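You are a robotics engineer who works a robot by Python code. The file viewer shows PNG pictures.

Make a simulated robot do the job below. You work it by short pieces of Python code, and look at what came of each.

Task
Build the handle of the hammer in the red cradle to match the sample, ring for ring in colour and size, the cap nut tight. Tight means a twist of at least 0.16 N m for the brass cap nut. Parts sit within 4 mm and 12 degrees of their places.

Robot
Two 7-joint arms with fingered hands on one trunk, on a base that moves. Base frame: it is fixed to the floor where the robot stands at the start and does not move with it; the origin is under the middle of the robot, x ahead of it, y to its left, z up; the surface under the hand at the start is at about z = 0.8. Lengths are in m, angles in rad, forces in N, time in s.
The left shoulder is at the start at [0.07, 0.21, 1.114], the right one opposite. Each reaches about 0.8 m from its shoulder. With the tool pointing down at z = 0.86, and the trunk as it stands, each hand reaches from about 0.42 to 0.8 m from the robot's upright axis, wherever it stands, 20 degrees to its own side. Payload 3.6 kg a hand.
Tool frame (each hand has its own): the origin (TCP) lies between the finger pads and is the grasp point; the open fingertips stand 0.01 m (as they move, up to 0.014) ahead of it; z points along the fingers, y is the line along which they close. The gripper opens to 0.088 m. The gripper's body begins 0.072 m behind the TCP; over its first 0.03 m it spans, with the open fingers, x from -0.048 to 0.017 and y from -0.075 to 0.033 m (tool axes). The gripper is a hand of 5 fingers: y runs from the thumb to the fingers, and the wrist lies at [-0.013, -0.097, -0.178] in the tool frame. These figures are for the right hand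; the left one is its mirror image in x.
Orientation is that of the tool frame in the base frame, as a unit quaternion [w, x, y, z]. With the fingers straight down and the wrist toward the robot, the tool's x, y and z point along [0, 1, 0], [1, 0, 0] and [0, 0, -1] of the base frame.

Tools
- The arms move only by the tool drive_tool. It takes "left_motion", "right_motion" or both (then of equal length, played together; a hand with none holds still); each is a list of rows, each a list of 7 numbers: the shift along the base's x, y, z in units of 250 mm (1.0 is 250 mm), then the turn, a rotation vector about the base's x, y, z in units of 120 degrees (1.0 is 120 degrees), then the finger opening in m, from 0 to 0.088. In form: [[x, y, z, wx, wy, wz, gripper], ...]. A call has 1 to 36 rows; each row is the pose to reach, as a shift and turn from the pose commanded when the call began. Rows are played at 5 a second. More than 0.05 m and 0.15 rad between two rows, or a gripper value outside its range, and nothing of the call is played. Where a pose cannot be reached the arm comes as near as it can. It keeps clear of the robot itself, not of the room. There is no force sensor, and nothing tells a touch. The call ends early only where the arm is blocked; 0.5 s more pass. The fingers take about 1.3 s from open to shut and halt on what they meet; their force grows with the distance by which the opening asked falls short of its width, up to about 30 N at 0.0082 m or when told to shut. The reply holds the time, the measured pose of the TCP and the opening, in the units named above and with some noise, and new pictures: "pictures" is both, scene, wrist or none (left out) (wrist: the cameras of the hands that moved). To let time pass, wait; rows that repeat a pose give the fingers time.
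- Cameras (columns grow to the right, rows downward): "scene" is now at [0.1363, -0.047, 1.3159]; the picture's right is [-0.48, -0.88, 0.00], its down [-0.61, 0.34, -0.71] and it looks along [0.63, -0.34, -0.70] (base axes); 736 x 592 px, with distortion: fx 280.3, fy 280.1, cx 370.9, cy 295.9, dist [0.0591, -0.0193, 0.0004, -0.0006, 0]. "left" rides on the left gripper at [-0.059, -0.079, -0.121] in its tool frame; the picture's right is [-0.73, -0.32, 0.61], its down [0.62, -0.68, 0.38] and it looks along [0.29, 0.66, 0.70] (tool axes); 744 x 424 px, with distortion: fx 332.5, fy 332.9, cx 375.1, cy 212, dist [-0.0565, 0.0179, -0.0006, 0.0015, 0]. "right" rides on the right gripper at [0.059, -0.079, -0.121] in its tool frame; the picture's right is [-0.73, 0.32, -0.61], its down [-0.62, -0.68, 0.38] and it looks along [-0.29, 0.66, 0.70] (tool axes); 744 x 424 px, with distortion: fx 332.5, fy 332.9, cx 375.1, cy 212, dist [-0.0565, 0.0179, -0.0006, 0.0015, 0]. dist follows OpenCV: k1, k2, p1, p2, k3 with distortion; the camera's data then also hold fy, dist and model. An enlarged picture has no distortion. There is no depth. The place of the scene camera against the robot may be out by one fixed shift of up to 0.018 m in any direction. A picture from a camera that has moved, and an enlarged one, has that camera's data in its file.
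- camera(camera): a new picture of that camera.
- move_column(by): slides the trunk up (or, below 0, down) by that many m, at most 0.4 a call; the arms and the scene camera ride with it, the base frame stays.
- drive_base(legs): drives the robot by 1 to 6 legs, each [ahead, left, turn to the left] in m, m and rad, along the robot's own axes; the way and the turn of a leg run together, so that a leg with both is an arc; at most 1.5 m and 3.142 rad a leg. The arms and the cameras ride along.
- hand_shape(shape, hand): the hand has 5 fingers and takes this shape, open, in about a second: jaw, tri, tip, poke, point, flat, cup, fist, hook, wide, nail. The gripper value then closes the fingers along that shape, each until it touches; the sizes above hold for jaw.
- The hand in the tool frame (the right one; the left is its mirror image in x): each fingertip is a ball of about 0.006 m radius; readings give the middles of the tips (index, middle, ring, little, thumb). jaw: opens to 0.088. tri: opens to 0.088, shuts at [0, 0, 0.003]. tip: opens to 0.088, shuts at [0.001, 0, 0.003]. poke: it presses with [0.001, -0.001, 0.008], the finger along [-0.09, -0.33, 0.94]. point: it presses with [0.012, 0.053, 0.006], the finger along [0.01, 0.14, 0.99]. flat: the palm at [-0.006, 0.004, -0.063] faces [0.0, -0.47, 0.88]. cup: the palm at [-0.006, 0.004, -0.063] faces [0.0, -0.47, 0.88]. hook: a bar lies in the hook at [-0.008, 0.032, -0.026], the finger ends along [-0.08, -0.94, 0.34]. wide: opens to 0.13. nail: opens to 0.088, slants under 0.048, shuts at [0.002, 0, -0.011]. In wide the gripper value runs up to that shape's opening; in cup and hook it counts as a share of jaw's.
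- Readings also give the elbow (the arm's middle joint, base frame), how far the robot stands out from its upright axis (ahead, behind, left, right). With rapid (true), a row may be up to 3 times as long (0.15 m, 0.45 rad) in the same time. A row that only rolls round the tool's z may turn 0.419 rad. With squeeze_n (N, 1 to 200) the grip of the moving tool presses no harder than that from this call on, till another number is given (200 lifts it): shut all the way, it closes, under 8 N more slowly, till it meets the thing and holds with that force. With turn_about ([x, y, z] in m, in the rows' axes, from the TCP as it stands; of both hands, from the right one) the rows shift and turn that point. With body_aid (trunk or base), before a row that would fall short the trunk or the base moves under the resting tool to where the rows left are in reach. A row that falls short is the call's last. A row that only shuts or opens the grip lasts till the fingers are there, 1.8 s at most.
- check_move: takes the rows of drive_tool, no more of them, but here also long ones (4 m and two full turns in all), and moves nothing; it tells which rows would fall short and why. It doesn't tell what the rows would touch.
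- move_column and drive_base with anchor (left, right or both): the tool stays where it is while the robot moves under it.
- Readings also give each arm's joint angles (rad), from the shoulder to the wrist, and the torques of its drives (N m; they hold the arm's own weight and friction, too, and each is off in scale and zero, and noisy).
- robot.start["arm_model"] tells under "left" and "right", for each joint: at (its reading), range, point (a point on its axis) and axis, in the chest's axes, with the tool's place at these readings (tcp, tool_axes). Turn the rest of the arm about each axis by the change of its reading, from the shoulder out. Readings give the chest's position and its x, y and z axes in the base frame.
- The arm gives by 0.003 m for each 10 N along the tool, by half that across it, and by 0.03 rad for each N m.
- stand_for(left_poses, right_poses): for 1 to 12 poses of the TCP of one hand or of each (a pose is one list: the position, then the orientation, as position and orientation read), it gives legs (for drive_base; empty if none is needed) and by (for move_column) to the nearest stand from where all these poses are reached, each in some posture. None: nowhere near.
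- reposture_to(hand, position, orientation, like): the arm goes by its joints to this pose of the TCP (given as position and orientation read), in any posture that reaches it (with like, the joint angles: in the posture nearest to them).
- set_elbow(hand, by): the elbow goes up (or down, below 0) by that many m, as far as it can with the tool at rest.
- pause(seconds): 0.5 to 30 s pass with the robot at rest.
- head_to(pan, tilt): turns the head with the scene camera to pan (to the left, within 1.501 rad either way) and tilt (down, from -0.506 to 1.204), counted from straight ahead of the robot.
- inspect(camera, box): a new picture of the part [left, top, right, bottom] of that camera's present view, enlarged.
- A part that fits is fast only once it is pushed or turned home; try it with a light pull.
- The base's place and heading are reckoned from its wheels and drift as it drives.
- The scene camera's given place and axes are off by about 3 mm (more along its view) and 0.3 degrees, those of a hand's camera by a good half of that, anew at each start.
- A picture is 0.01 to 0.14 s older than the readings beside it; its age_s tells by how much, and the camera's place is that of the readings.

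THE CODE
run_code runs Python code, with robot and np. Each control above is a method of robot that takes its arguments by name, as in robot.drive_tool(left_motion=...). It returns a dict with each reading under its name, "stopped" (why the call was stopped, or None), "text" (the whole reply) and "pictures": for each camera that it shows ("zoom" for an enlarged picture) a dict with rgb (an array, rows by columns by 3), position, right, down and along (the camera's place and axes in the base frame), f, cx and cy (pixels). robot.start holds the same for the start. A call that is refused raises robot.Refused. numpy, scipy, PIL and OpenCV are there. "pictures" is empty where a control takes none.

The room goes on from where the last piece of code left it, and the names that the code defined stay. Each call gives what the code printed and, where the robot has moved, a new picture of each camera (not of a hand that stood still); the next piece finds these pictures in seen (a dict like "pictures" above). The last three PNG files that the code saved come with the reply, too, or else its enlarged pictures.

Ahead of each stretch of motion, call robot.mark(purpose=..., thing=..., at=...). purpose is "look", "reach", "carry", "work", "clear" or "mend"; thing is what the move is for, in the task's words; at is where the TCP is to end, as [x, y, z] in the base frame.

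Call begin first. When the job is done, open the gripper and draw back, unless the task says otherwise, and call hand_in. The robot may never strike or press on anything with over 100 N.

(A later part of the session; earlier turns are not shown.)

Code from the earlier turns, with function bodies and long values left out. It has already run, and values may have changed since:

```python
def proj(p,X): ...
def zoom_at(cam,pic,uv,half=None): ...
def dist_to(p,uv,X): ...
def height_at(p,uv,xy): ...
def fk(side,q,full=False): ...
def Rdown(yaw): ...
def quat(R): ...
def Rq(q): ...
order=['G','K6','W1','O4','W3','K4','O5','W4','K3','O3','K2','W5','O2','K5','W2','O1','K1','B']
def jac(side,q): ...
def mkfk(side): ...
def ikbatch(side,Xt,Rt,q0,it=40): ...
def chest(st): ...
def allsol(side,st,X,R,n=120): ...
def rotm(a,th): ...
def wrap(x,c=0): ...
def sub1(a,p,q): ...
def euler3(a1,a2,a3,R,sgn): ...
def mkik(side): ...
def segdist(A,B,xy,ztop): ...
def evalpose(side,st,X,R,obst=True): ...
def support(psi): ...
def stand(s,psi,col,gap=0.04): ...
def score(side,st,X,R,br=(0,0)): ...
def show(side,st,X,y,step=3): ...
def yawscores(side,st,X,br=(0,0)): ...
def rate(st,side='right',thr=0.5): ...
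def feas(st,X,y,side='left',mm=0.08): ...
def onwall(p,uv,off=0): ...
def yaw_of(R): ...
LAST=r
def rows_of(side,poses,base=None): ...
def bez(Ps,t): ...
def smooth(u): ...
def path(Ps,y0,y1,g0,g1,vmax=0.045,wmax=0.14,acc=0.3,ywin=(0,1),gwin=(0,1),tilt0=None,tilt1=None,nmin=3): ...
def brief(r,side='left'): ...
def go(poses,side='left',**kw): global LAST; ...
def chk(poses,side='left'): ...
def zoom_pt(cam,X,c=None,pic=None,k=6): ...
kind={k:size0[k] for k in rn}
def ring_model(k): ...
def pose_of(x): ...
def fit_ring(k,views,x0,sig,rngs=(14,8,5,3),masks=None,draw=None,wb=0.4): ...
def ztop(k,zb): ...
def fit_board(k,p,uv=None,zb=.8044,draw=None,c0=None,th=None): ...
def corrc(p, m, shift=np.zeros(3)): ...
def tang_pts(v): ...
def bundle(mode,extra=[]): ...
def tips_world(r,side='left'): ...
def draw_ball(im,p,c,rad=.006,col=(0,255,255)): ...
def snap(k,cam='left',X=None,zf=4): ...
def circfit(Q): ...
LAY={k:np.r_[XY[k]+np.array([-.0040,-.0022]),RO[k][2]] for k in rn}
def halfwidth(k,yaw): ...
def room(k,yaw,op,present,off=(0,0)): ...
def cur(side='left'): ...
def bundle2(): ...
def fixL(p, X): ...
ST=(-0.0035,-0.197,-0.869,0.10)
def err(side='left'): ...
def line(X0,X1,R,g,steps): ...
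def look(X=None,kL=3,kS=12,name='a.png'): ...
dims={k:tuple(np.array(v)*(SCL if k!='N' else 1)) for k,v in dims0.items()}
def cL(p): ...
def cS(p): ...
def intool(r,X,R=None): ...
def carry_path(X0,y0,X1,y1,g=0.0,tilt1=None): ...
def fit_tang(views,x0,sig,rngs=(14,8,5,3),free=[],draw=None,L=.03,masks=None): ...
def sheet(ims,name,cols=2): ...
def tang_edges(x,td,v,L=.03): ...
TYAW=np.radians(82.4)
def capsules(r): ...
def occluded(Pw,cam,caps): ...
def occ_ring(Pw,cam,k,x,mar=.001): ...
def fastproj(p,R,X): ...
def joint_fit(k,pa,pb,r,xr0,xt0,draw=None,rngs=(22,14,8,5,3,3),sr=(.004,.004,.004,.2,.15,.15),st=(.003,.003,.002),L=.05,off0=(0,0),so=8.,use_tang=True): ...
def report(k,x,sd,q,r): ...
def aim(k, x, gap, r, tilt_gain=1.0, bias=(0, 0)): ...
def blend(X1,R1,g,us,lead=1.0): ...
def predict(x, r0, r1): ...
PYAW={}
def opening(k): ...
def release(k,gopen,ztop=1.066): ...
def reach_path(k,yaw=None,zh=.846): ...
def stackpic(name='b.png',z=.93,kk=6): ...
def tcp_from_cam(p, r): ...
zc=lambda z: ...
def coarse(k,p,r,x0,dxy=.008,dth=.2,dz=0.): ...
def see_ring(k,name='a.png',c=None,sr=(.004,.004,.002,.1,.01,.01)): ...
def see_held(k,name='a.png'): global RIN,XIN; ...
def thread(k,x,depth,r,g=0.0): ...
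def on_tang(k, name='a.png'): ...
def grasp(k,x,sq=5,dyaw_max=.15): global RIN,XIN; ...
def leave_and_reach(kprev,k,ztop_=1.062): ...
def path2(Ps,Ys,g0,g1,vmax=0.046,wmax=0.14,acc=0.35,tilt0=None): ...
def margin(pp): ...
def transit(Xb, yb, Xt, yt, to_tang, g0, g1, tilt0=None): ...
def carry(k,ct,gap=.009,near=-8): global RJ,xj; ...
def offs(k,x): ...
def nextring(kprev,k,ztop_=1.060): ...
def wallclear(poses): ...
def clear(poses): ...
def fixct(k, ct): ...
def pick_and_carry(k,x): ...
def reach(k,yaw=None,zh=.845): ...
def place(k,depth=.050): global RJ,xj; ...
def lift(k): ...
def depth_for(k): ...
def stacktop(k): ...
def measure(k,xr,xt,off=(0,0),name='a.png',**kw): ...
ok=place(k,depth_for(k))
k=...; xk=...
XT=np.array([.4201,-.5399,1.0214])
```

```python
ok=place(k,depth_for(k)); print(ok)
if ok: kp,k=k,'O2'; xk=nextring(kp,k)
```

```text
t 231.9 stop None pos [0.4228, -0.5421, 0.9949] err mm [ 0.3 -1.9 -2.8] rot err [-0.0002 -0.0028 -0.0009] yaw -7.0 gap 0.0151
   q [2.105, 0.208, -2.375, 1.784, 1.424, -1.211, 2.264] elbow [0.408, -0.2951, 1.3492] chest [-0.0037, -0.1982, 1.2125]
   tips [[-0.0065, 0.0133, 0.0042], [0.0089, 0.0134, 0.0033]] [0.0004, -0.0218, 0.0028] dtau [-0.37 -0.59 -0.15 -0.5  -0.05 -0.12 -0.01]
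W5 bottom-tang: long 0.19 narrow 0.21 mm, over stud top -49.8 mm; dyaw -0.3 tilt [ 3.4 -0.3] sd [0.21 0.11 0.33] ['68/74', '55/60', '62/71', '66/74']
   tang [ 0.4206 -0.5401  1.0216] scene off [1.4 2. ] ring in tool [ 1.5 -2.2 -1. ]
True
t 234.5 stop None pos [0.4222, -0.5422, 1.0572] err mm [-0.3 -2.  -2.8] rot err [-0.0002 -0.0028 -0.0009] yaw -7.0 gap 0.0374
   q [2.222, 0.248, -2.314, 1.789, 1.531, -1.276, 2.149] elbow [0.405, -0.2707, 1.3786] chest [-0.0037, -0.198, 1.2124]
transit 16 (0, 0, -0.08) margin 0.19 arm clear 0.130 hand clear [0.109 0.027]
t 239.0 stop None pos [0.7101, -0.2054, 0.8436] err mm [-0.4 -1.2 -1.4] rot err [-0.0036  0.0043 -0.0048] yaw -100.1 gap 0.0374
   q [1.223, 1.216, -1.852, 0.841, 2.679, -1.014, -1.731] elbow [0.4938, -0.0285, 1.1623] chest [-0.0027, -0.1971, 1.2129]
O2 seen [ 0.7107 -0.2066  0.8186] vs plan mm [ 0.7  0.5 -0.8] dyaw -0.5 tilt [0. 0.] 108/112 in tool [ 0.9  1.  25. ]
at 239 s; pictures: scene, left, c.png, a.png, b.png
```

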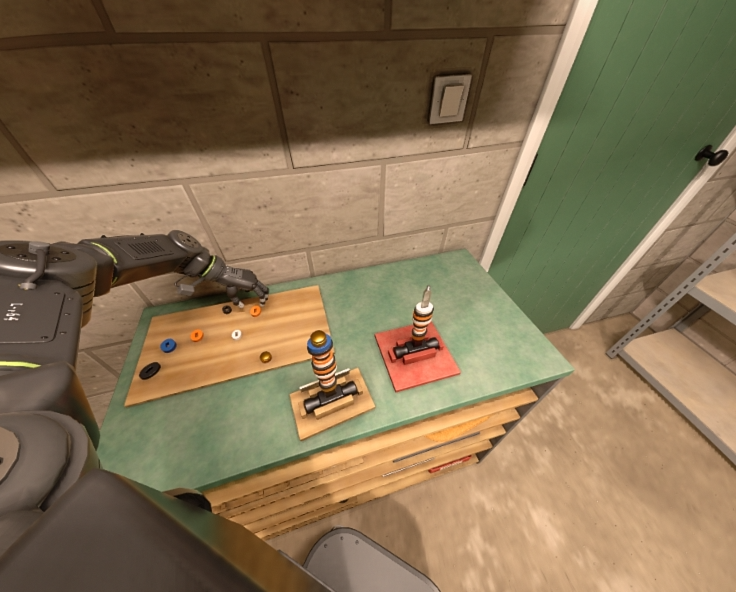

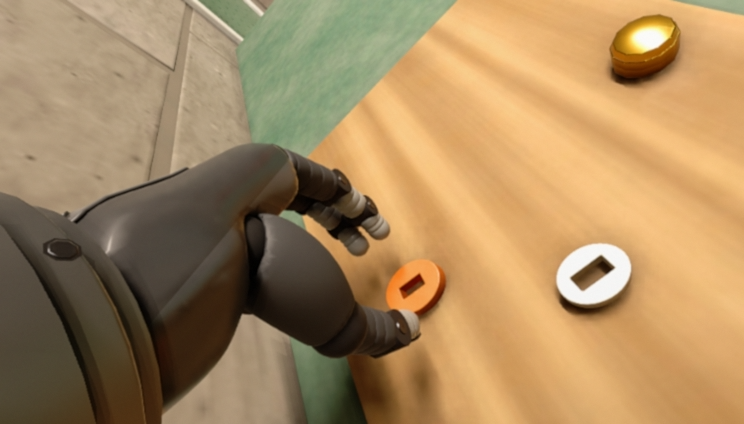

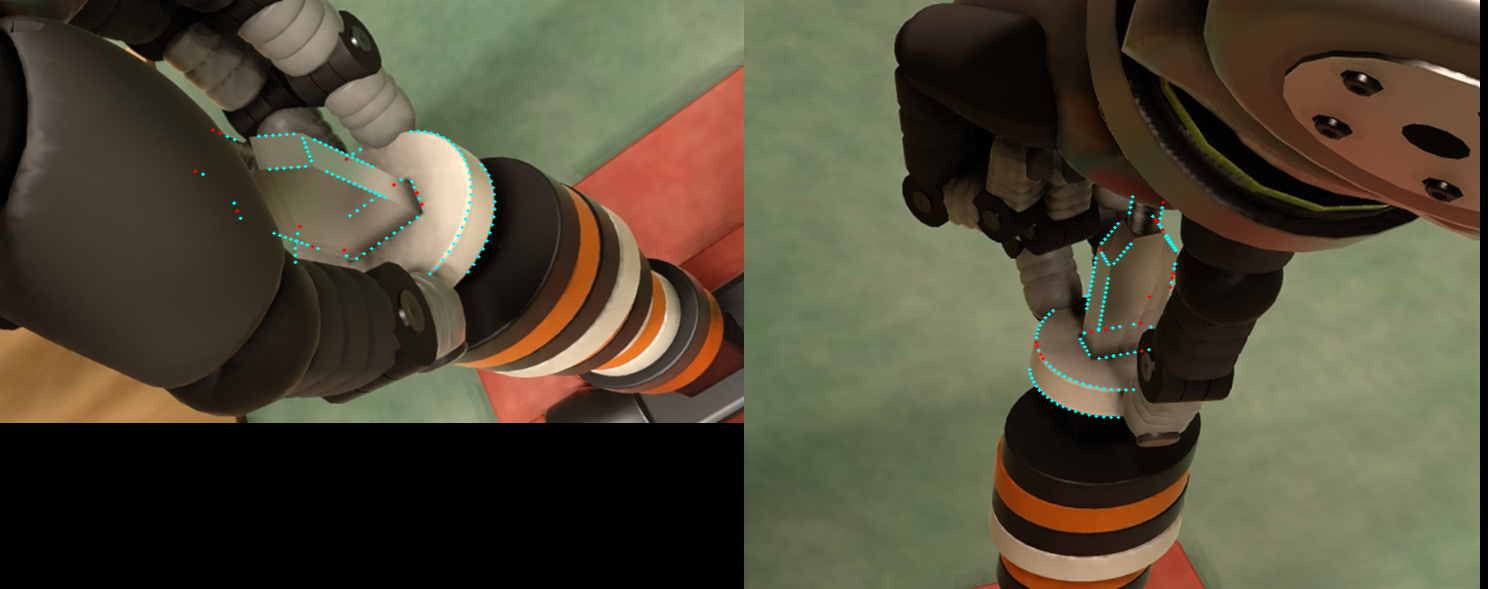

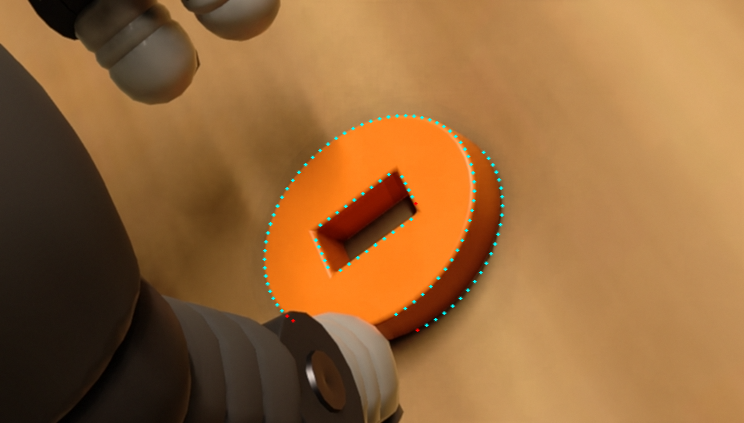

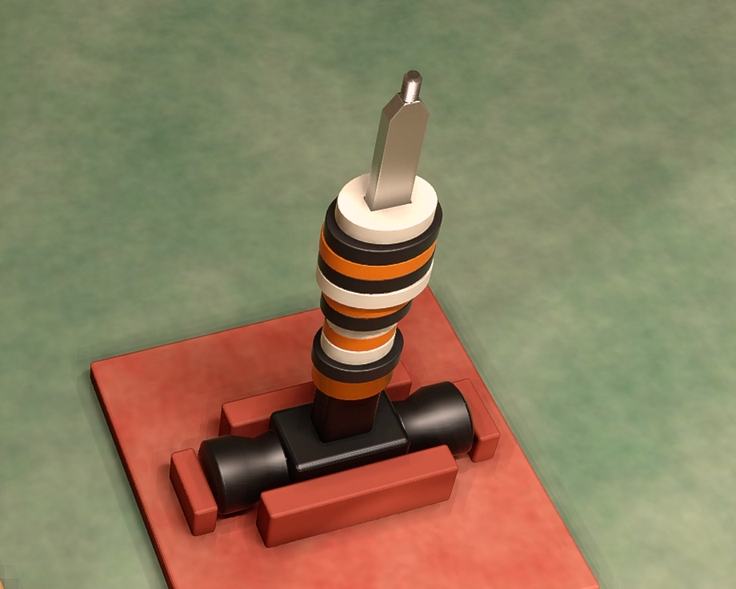

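```python
def stack_height(ktop,name='d.png'):
    # scene camera only: top ring on the tang's axis, height relative to the tang's shoulder
    zt=stacktop(ktop)+dims[kind[ktop]][2]; ps=robot.camera(camera='scene')['pictures']['scene']
    b=cS(zoom_at('scene',ps,proj(cS(ps),np.r_[XT[:2],(zt+1.03)/2]),(736/24,592/24))); dr=[]
    xt,e=fit_tang([b],np.r_[XT,TYAW],[.002,.002,.0001,.001],draw=dr,L=float(np.clip(1.0214-zt,.002,.03)))
    x,e2=fit_ring(ktop,[b],[xt[0],xt[1],zt+xt[2]-XT[2],TYAW,0,0],[.0002,.0002,.003,.05,.01,.01],rngs=(10,6,4,3),draw=dr,wb=.2)
    print('top of',ktop,'under shoulder: measured %.1f, expected %.1f mm'%((xt[2]-x[2])*1e3,(XT[2]-zt)*1e3),'xy',((x[:2]-xt[:2])*1e3).round(1),e,e2); sheet(dr,name)
stack_height('W5')
xj=pick_and_carry(k,xk)
```

```text
top of W5 under shoulder: measured 42.5, expected 42.0 mm xy [-0.1 -0. ] [0.25] [0.72]
t 241.2 stop None pos [0.7106, -0.2072, 0.818] err mm [-0.2 -1.8 -0.8] rot err [-0.0036  0.0043  0.0015] yaw -100.0 gap 0.0204
   q [1.044, 1.152, -1.646, 0.735, 2.625, -1.037, -1.758] elbow [0.4902, -0.0385, 1.1373] chest [-0.0031, -0.1972, 1.2131]
   tips [[-0.0077, 0.0149, 0.0041], [0.0082, 0.0137, 0.0035]] [-0.0001, -0.022, 0.0029] tau [10.81, 6.15, 4.14, -0.46, 0.68, 0.09, -0.39]
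O2 held [ 0.7111 -0.2056  0.8186] moved mm [ 0.4  1.1 -0. ] dyaw -0.4 tilt [-0.4 -0.2] 84/88 in tool [ 0.2 -1.7 -0.6]
t 242.5 stop None pos [0.7113, -0.2066, 0.8355] err mm [ 0.5 -1.2 -1.3] rot err [-0.0038  0.0023  0.0015] yaw -100.0 gap 0.0184
   q [1.049, 1.204, -1.58, 0.815, 2.541, -1.038, -1.693] elbow [0.4906, -0.0278, 1.1453] chest [-0.0017, -0.1975, 1.2127]
   tips [[-0.008, 0.0129, 0.004], [0.0068, 0.0152, 0.0033]] [0.0001, -0.02, 0.0026]
O2 held [ 0.7109 -0.2041  0.8359] moved mm [-0.9  0.8 -0.2] dyaw 0.1 tilt [ 0.  -2.7] 74/82 in tool [-0.8 -2.4 -0.4]
   ct [ 0.9 -1.2  0.7] tilt 2.7
transit 16 (0.05, 0, -0.08) margin 0.18 arm clear 0.134 hand clear [0.117 0.048]
t 246.8 stop None pos [0.4214, -0.5411, 1.0527] err mm [-0.4 -1.6 -3. ] rot err [-0.0056  0.0003 -0.0035] yaw -6.8 gap 0.0188
   q [2.176, 0.286, -2.264, 1.796, 1.48, -1.321, 2.157] elbow [0.4163, -0.272, 1.3675] chest [-0.0026, -0.1991, 1.2131]
   tips [[-0.0072, 0.0129, 0.0037], [0.0067, 0.0146, 0.0032]] [0.0001, -0.02, 0.0026]
O2 bottom-tang: long -0.17 narrow 1.31 mm, over stud top 8.0 mm; dyaw -0.7 tilt [1.9 2. ] sd [0.16 0.09 0.22] ['71/80', '48/49', '62/72', '73/77']
   tang [ 0.4197 -0.5401  1.0206] scene off [ 0.7 -3.7] ring in tool [ 0.4 -0.2 -0.1]
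at 247 s; pictures: scene, left, d.png, c.png, a.png
```

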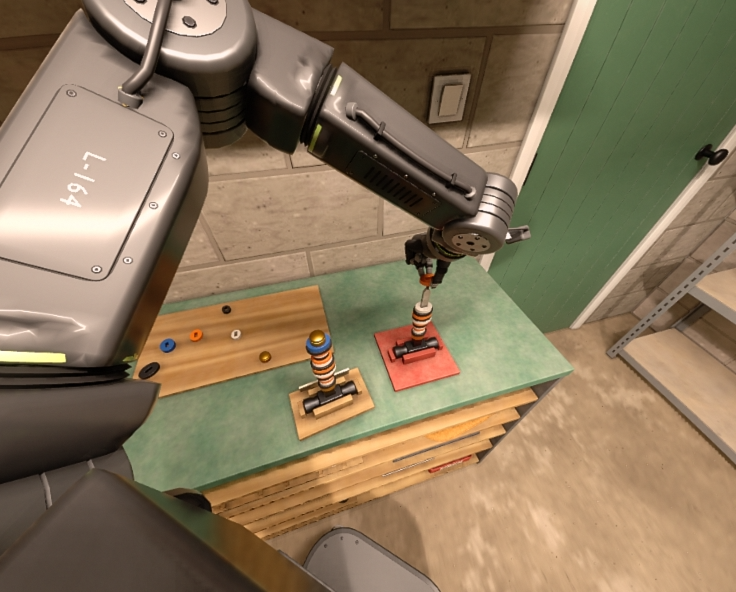

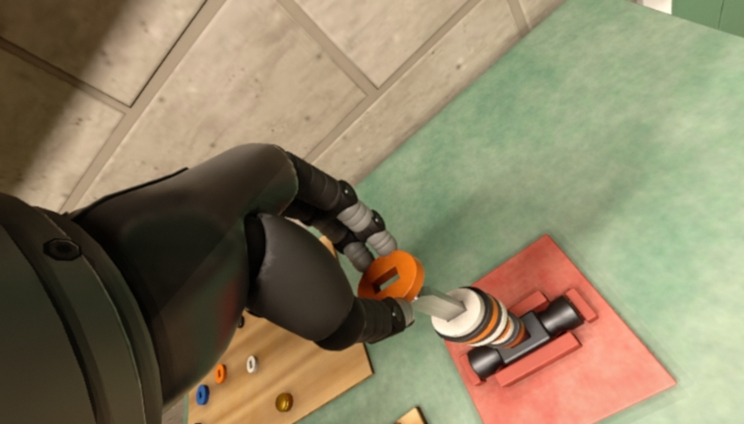

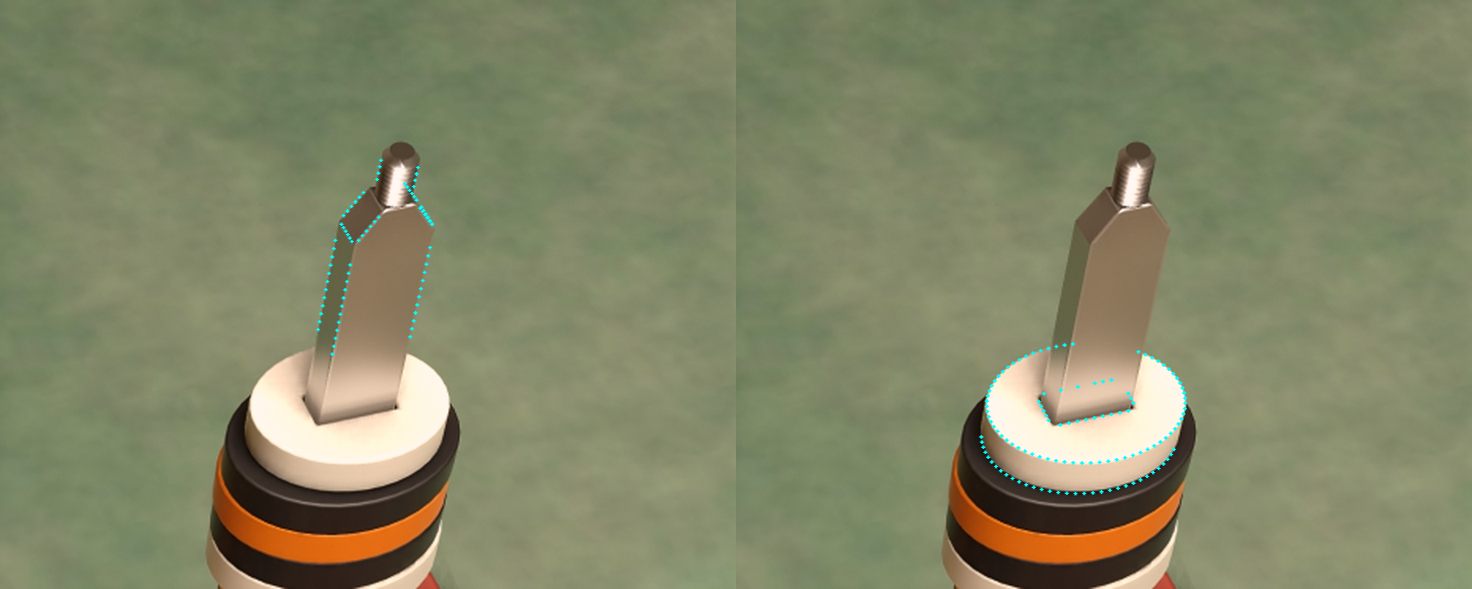

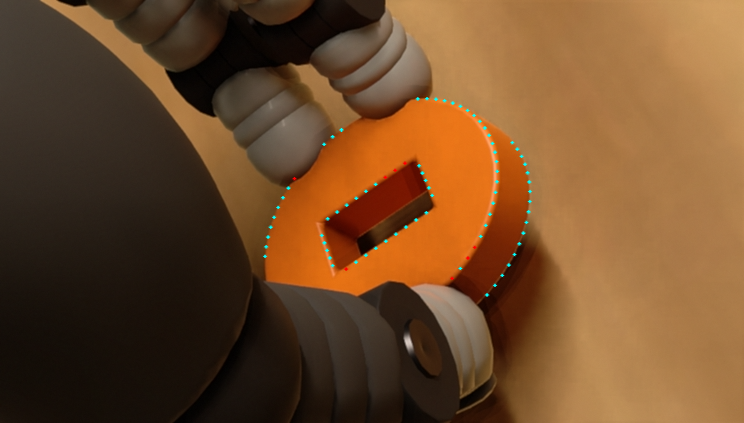

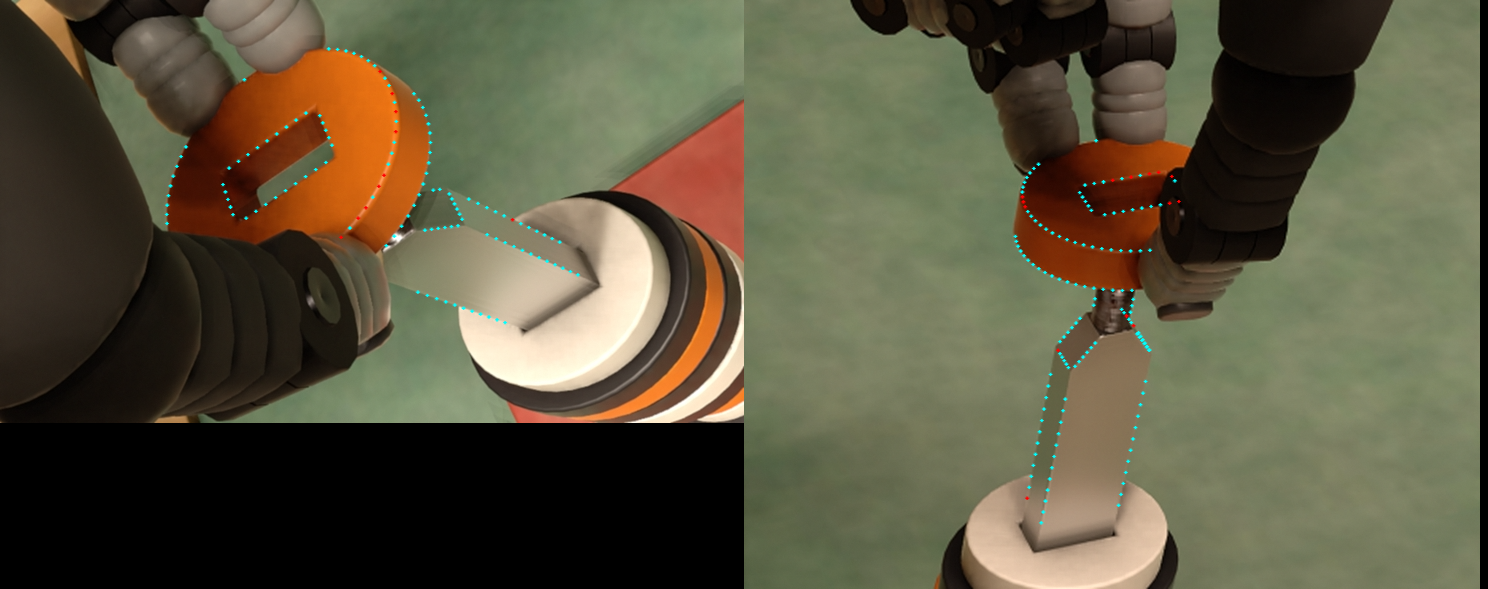

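```python
print(feas(ST,[*LAY['K5'][:2],.817],PYAW['K5'],mm=.03),feas(ST,[*LAY['K5'][:2],.817],-70,mm=.03))
ok=place(k,depth_for(k)); print(ok)
if ok: kp,k=k,'K5'; xk=nextring(kp,k)
```

```text
(55, 150, np.float64(0.62), np.float64(0.18), np.float64(0.211), np.float64(0.43)) (55, 150, np.float64(0.81), np.float64(0.185), np.float64(0.223), np.float64(0.58))
t 249.2 stop None pos [0.4211, -0.5402, 0.9973] err mm [ 0.6 -1.1 -0.4] rot err [ 0.004  -0.0045  0.0017] yaw -5.8 gap 0.0188
   q [2.093, 0.213, -2.354, 1.784, 1.422, -1.244, 2.276] elbow [0.4107, -0.2962, 1.3473] chest [-0.0025, -0.1991, 1.2134]
   tips [[-0.0072, 0.0129, 0.0037], [0.0067, 0.0146, 0.0032]] [0.0001, -0.02, 0.0026] dtau [-0.88 -0.66 -0.34  0.24  0.23 -0.05 -0.06]
O2 bottom-tang: long 0.33 narrow -0.46 mm, over stud top -48.6 mm; dyaw 0.4 tilt [0.1 1.9] sd [0.18 0.11 0.29] ['68/77', '57/62', '63/71', '68/72']
   tang [ 0.4204 -0.5395  1.0214] scene off [5.4 1.7] ring in tool [ 1.  -0.9  0.4]
True
t 251.6 stop None pos [0.4211, -0.5403, 1.0591] err mm [ 0.6 -1.2 -0.9] rot err [ 0.004  -0.0045  0.0004] yaw -5.9 gap 0.0388
   q [2.222, 0.246, -2.307, 1.789, 1.541, -1.295, 2.159] elbow [0.4086, -0.2736, 1.3831] chest [-0.003, -0.1974, 1.2132]
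transit 17 (0, 0, 0) margin 0.17 arm clear 0.155 hand clear [0.107 0.029]
t 256.2 stop None pos [0.7483, -0.1366, 0.8447] err mm [ 0.2 -1.7 -0.3] rot err [-0.0022  0.0018 -0.0004] yaw -79.2 gap 0.034
   q [1.155, 1.293, -1.859, 0.761, 2.813, -0.904, -1.614] elbow [0.486, -0.0039, 1.1623] chest [-0.0025, -0.1967, 1.2137]
K5 seen [ 0.7475 -0.1378  0.819 ] vs plan mm [-0.1  0.  -0.4] dyaw -0.0 tilt [ 0. -0.] 111/114 in tool [-0.9  1.  25.7]
at 256 s; pictures: scene, left, c.png, a.png, b.png
```

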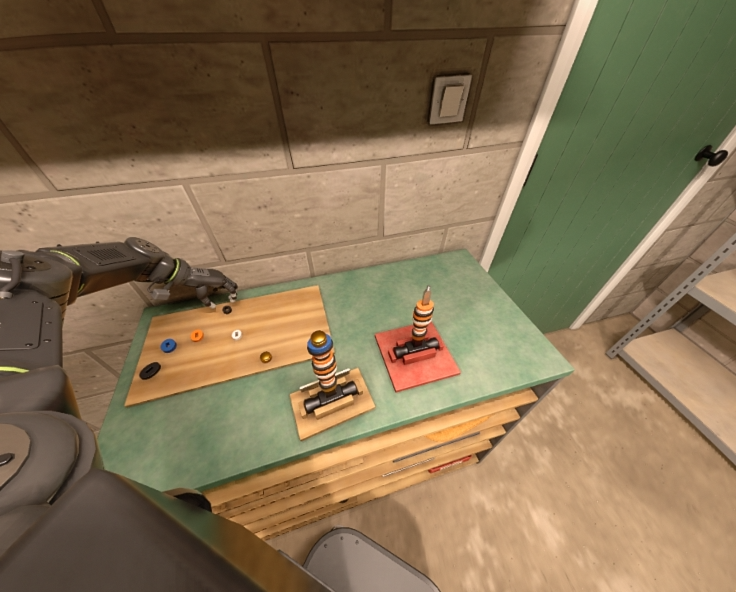

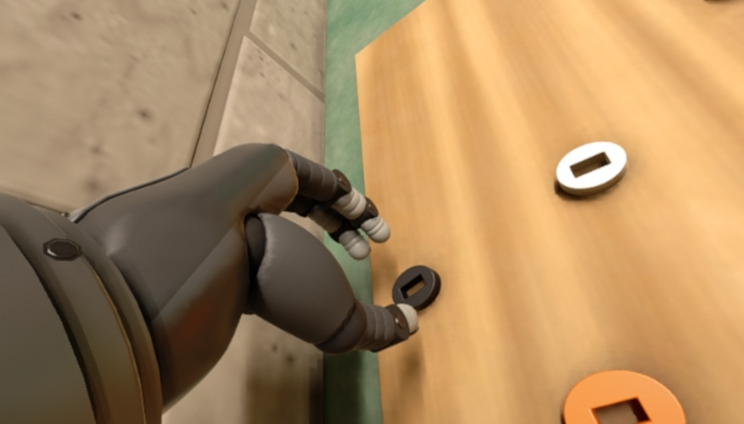

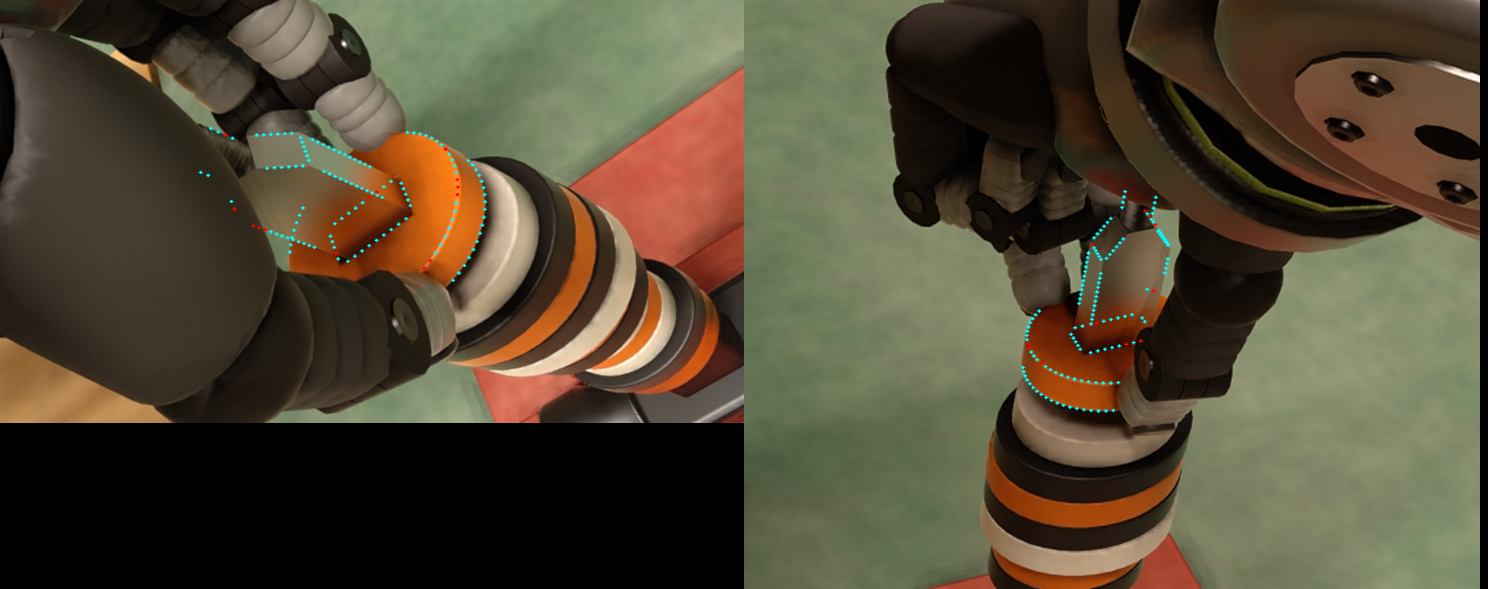

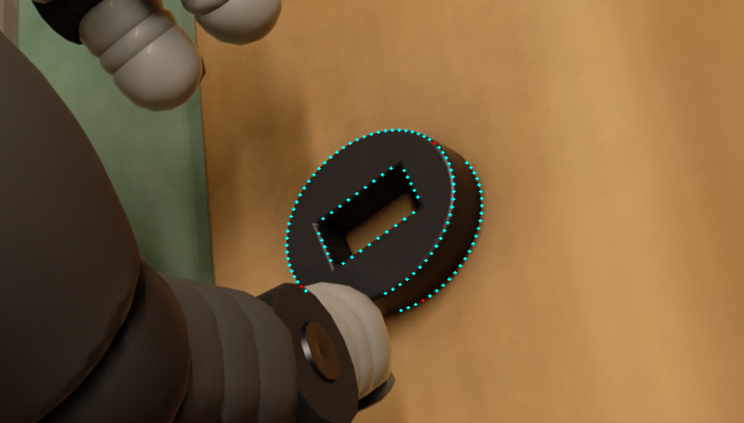

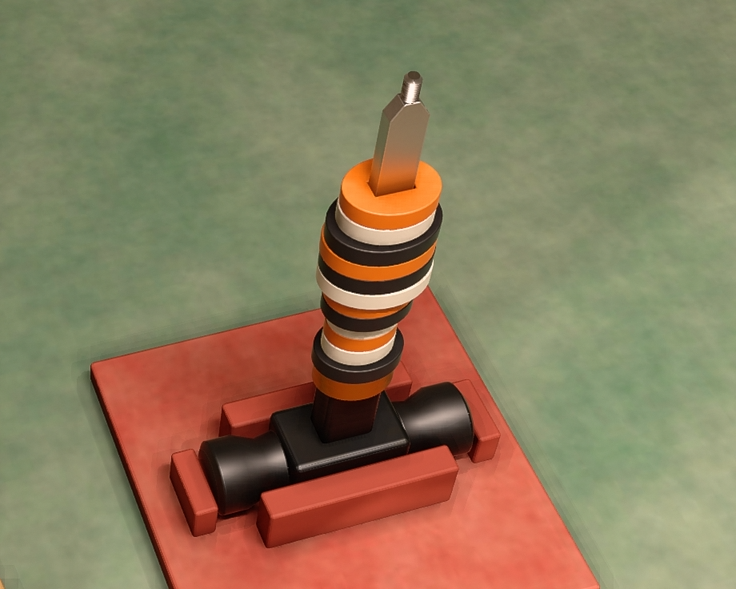

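```python
ERRT=np.array([0.,-.0011,-.0015])
xj=pick_and_carry(k,xk)
```

```text
t 258.3 stop None pos [0.7493, -0.1373, 0.8179] err mm [ 0.9 -0.9  0.6] rot err [ 0.0038  0.0024 -0.0001] yaw -79.2 gap 0.0183
   q [1.023, 1.201, -1.775, 0.611, 2.869, -0.939, -1.677] elbow [0.4871, -0.0251, 1.1375] chest [-0.0038, -0.1962, 1.2133]
   tips [[-0.0066, 0.0131, 0.0036], [0.0077, 0.0124, 0.0037]] [0.0005, -0.0211, 0.0025] tau [8.93, 3.6, 3.22, -0.46, 0.92, 0.12, -0.39]
K5 held [ 0.7492 -0.134   0.8181] moved mm [ 1.6  3.8 -0.8] dyaw 0.8 tilt [ 0.3 -0.3] 93/96 in tool [ 0.5 -3.2 -0.1]
t 259.9 stop None pos [0.7488, -0.1377, 0.8327] err mm [ 0.4 -1.3 -2.6] rot err [-0.0022  0.0018 -0.0021] yaw -79.3 gap 0.0131
   q [0.941, 1.264, -1.539, 0.703, 2.672, -0.934, -1.583] elbow [0.4847, -0.0077, 1.1435] chest [-0.0027, -0.1973, 1.2143]
   tips [[-0.0085, 0.0094, 0.003], [0.0072, 0.0088, 0.0033]] [-0.0002, -0.0191, 0.003]
K5 held [ 0.7492 -0.1347  0.8329] moved mm [ 0.5 -0.2  0.1] dyaw 0.8 tilt [ 1.7 -1.7] 63/64 in tool [ 1.  -2.9 -0.2]
   ct [ 0.4 -2.3  1.6] tilt 2.4
transit 17 (0, 0, 0) margin 0.20 arm clear 0.152 hand clear [0.107 0.055]
t 264.7 stop None pos [0.423, -0.5406, 1.0551] err mm [-0.3 -1.6 -1.2] rot err [ 0.0013 -0.0015 -0.0055] yaw -8.9 gap 0.013
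   q [2.199, 0.284, -2.286, 1.808, 1.482, -1.288, 2.129] elbow [0.414, -0.2661, 1.3731] chest [-0.0034, -0.1987, 1.2119]
   tips [[-0.0064, 0.0099, 0.0042], [0.0063, 0.0096, 0.0033]] [-0.0002, -0.0191, 0.003]
K5 bottom-tang: long 0.18 narrow 0.01 mm, over stud top 9.7 mm; dyaw 1.8 tilt [1.3 2.9] sd [0.17 0.09 0.24] ['58/72', '54/54', '53/60', '75/78']
   tang [ 0.4195 -0.5404  1.0208] scene off [-1.3 -3.4] ring in tool [-0.2 -3.   0.5]
at 265 s; pictures: scene, left, c.png, a.png
```

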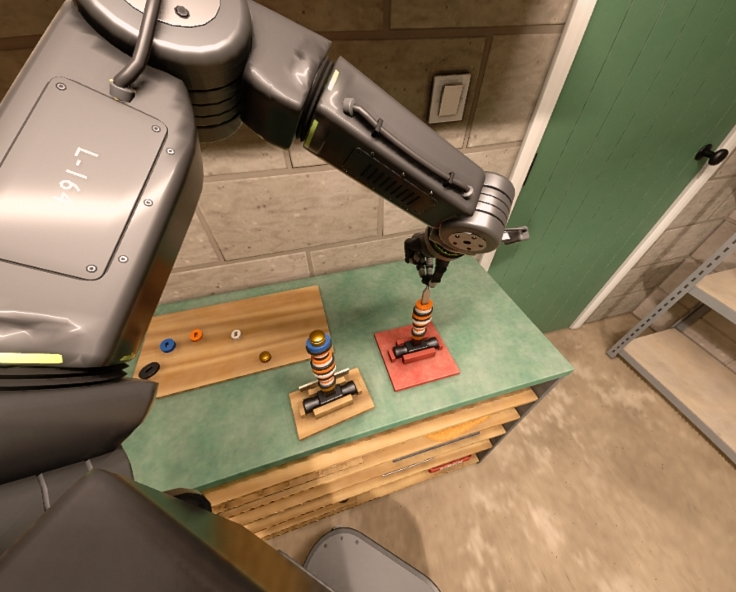

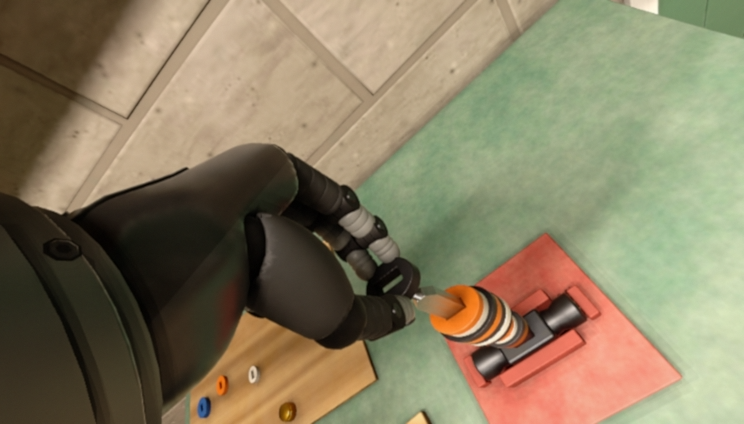

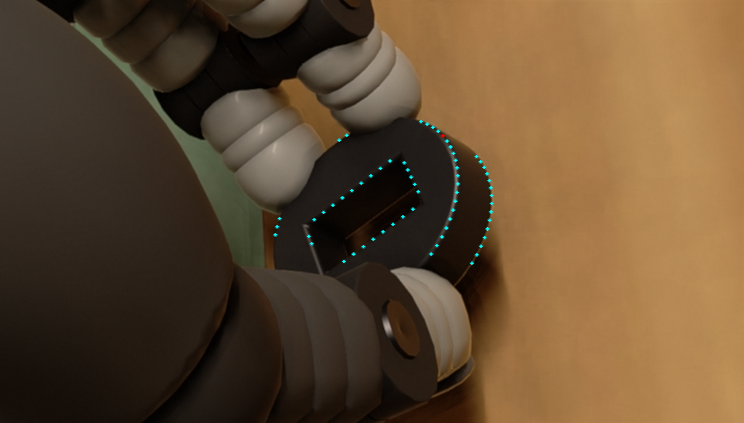

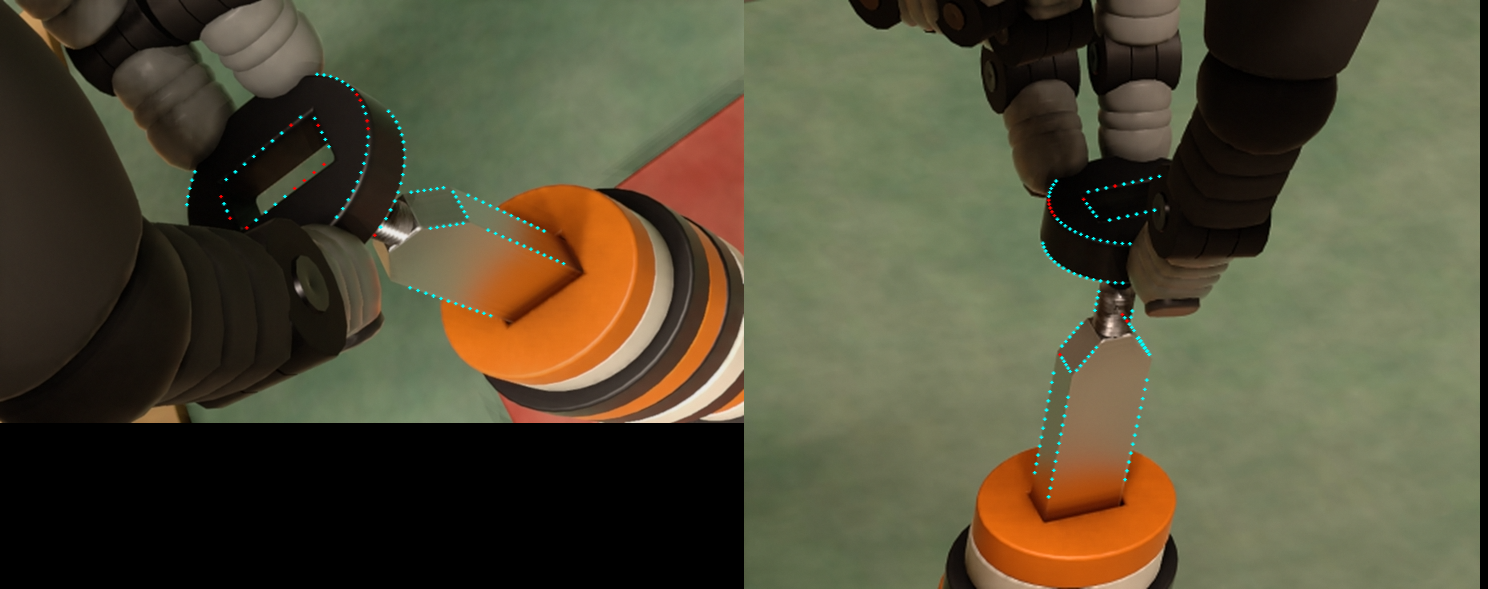

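```python
ok=place(k,depth_for(k)); print(ok)
if ok: kp,k=k,'W2'; xk=nextring(kp,k)
```

```text
t 267.0 stop None pos [0.4228, -0.5405, 0.9986] err mm [-0.5 -1.3 -1. ] rot err [ 0.0026 -0.0031 -0.0029] yaw -10.6 gap 0.013
   q [2.087, 0.253, -2.34, 1.808, 1.365, -1.223, 2.22] elbow [0.4216, -0.2872, 1.3458] chest [-0.0035, -0.1981, 1.2152]
   tips [[-0.0064, 0.0099, 0.0042], [0.0063, 0.0096, 0.0033]] [-0.0002, -0.0191, 0.003] dtau [ 0.49 -1.01 -0.04  1.11 -0.09  0.07  0.11]
K5 bottom-tang: long -0.03 narrow -0.30 mm, over stud top -46.6 mm; dyaw 1.0 tilt [2.4 4.5] sd [0.22 0.12 0.35] ['63/77', '53/65', '48/56', '54/61']
   tang [ 0.4208 -0.5405  1.0212] scene off [1.4 2.9] ring in tool [-0.6 -1.6 -0.2]
True
t 269.7 stop None pos [0.4245, -0.5402, 1.0589] err mm [ 1.2 -1.  -1.1] rot err [ 0.0041 -0.0018 -0.0029] yaw -10.6 gap 0.0313
   q [2.208, 0.291, -2.286, 1.813, 1.478, -1.278, 2.103] elbow [0.4155, -0.2639, 1.3773] chest [-0.0031, -0.1985, 1.2134]
transit 16 (0, 0, 0) margin 0.19 arm clear 0.147 hand clear [0.095 0.028]
t 274.3 stop None pos [0.6488, -0.1507, 0.8452] err mm [ 1.1 -0.8  0.2] rot err [-0.0019  0.0021  0.0003] yaw -96.7 gap 0.0313
   q [1.77, 1.52, -2.456, 1.319, 2.642, -0.784, -1.681] elbow [0.4623, 0.0547, 1.1961] chest [-0.0012, -0.1957, 1.2123]
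W2 seen [ 0.6476 -0.1526  0.8196] vs plan mm [0.4 0.3 0.2] dyaw -0.7 tilt [-0.  -0.1] 106/119 in tool [-0.9  2.  25.7]
at 274 s; pictures: scene, left, c.png, a.png, b.png
```

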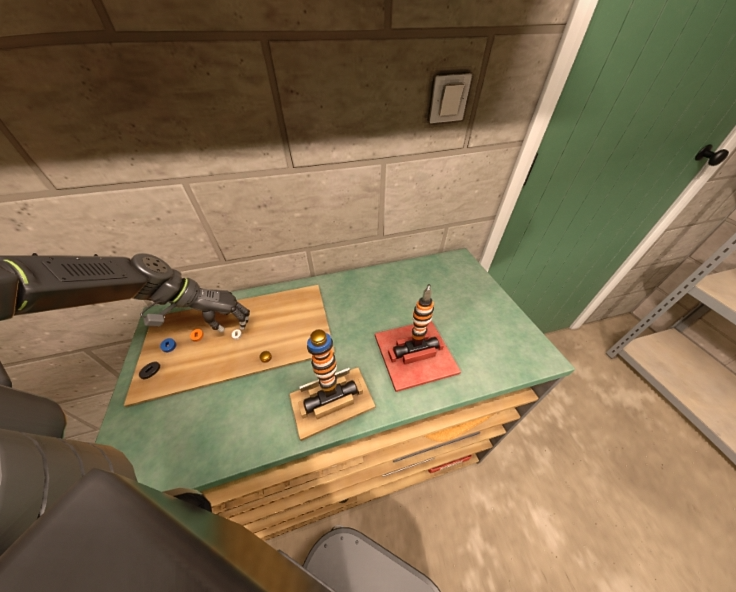

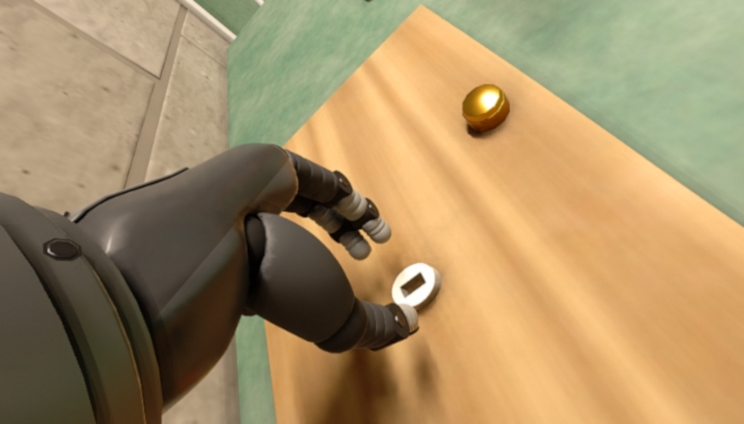

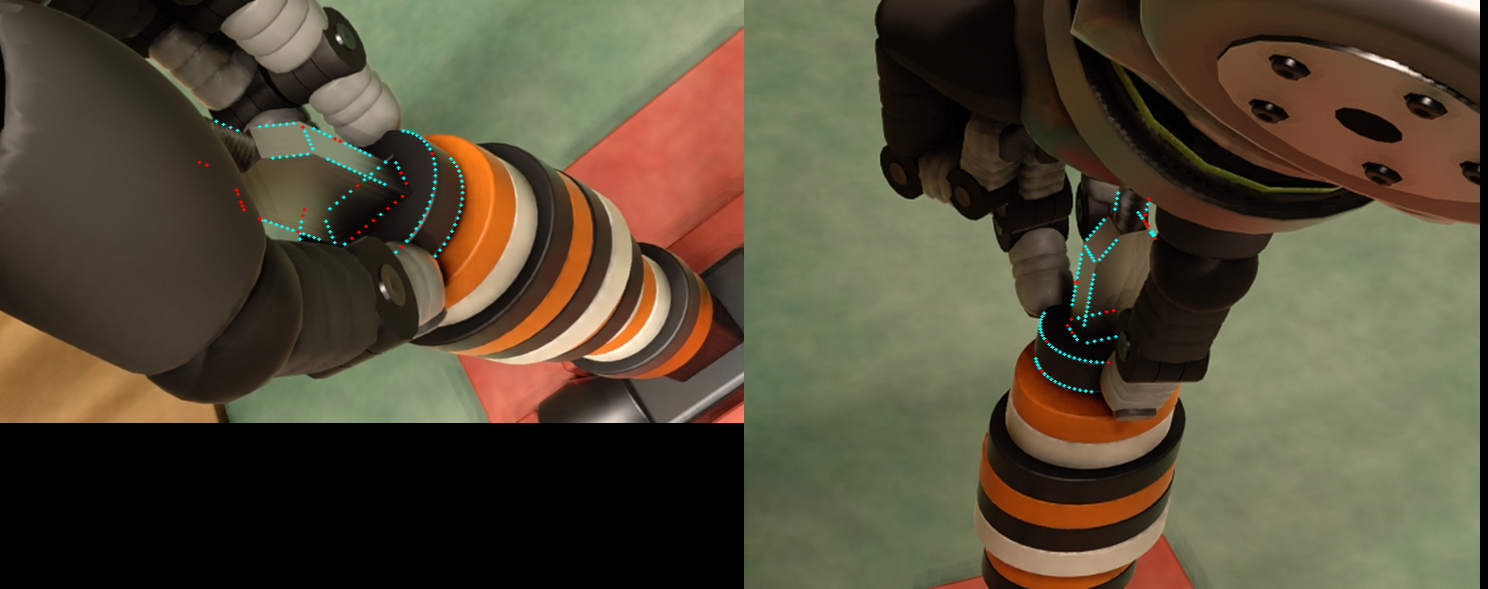

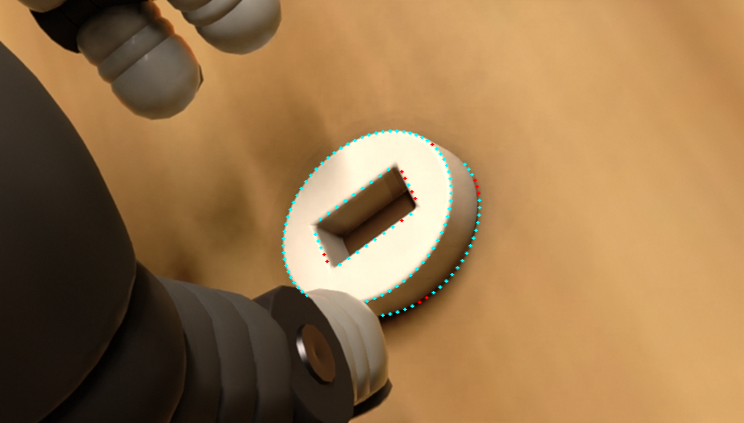

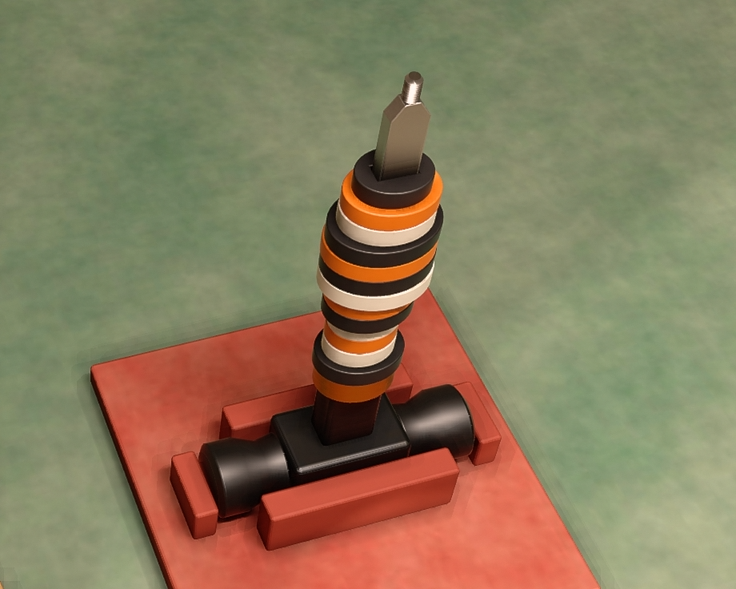

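```python
xj=pick_and_carry(k,xk)
```

```text
t 276.5 stop None pos [0.6474, -0.1555, 0.819] err mm [ 0.3 -3.7  1.1] rot err [-0.004   0.0003  0.0005] yaw -97.3 gap 0.0112
   q [1.614, 1.442, -2.423, 1.257, 2.827, -0.749, -1.827] elbow [0.4717, 0.036, 1.1901] chest [-0.003, -0.1961, 1.2083]
   tips [[-0.0084, 0.0142, 0.0047], [0.0061, 0.0141, 0.004]] [-0.0001, -0.0163, 0.0035] tau [5.78, 0.9, 2.85, -0.96, -0.07, 0.06, -0.42]
W2 held [ 0.648  -0.1561  0.8192] moved mm [ 0.3 -3.3 -0.1] dyaw 4.2 tilt [-0.2 -1.3] 62/76 in tool [ 0.7  0.5 -0.2]
t 277.9 stop None pos [0.6465, -0.1539, 0.8344] err mm [-0.6 -2.1 -1.5] rot err [0.     0.     0.0045] yaw -97.1 gap 0.0142
   q [1.688, 1.494, -2.412, 1.304, 2.693, -0.77, -1.723] elbow [0.4648, 0.049, 1.1925] chest [-0.0021, -0.1964, 1.2097]
   tips [[-0.0079, 0.0133, 0.0039], [0.0061, 0.0141, 0.004]] [0.0002, -0.0142, 0.0028]
W2 held [ 0.6468 -0.1544  0.8339] moved mm [-0.3  0.1 -0.7] dyaw 0.6 tilt [1.2 0.9] 48/65 in tool [0.4 0.5 0.5]
   ct [-0.   0.5 -0.1] tilt 1.5
transit 16 (0, 0, -0.08) margin 0.20 arm clear 0.122 hand clear [0.083 0.046]
t 282.3 stop None pos [0.4186, -0.5395, 1.0537] err mm [-1.2 -0.9 -2. ] rot err [-0.0031 -0.0025 -0.0063] yaw -12.7 gap 0.0142
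   q [2.183, 0.323, -2.244, 1.843, 1.431, -1.3, 2.096] elbow [0.4242, -0.2605, 1.367] chest [-0.0037, -0.1976, 1.2108]
   tips [[-0.0084, 0.0146, 0.0036], [0.0074, 0.0127, 0.0023]] [-0.0009, -0.0156, 0.0031]
W2 bottom-tang: long 0.36 narrow -0.98 mm, over stud top 9.5 mm; dyaw 0.7 tilt [0.9 3.2] sd [0.18 0.1  0.23] ['53/66', '48/49', '58/66', '71/78']
   tang [ 0.4205 -0.5388  1.022 ] scene off [8.3 3.3] ring in tool [ 1.3  1.2 -2. ]
at 282 s; pictures: scene, left, c.png, a.png
```

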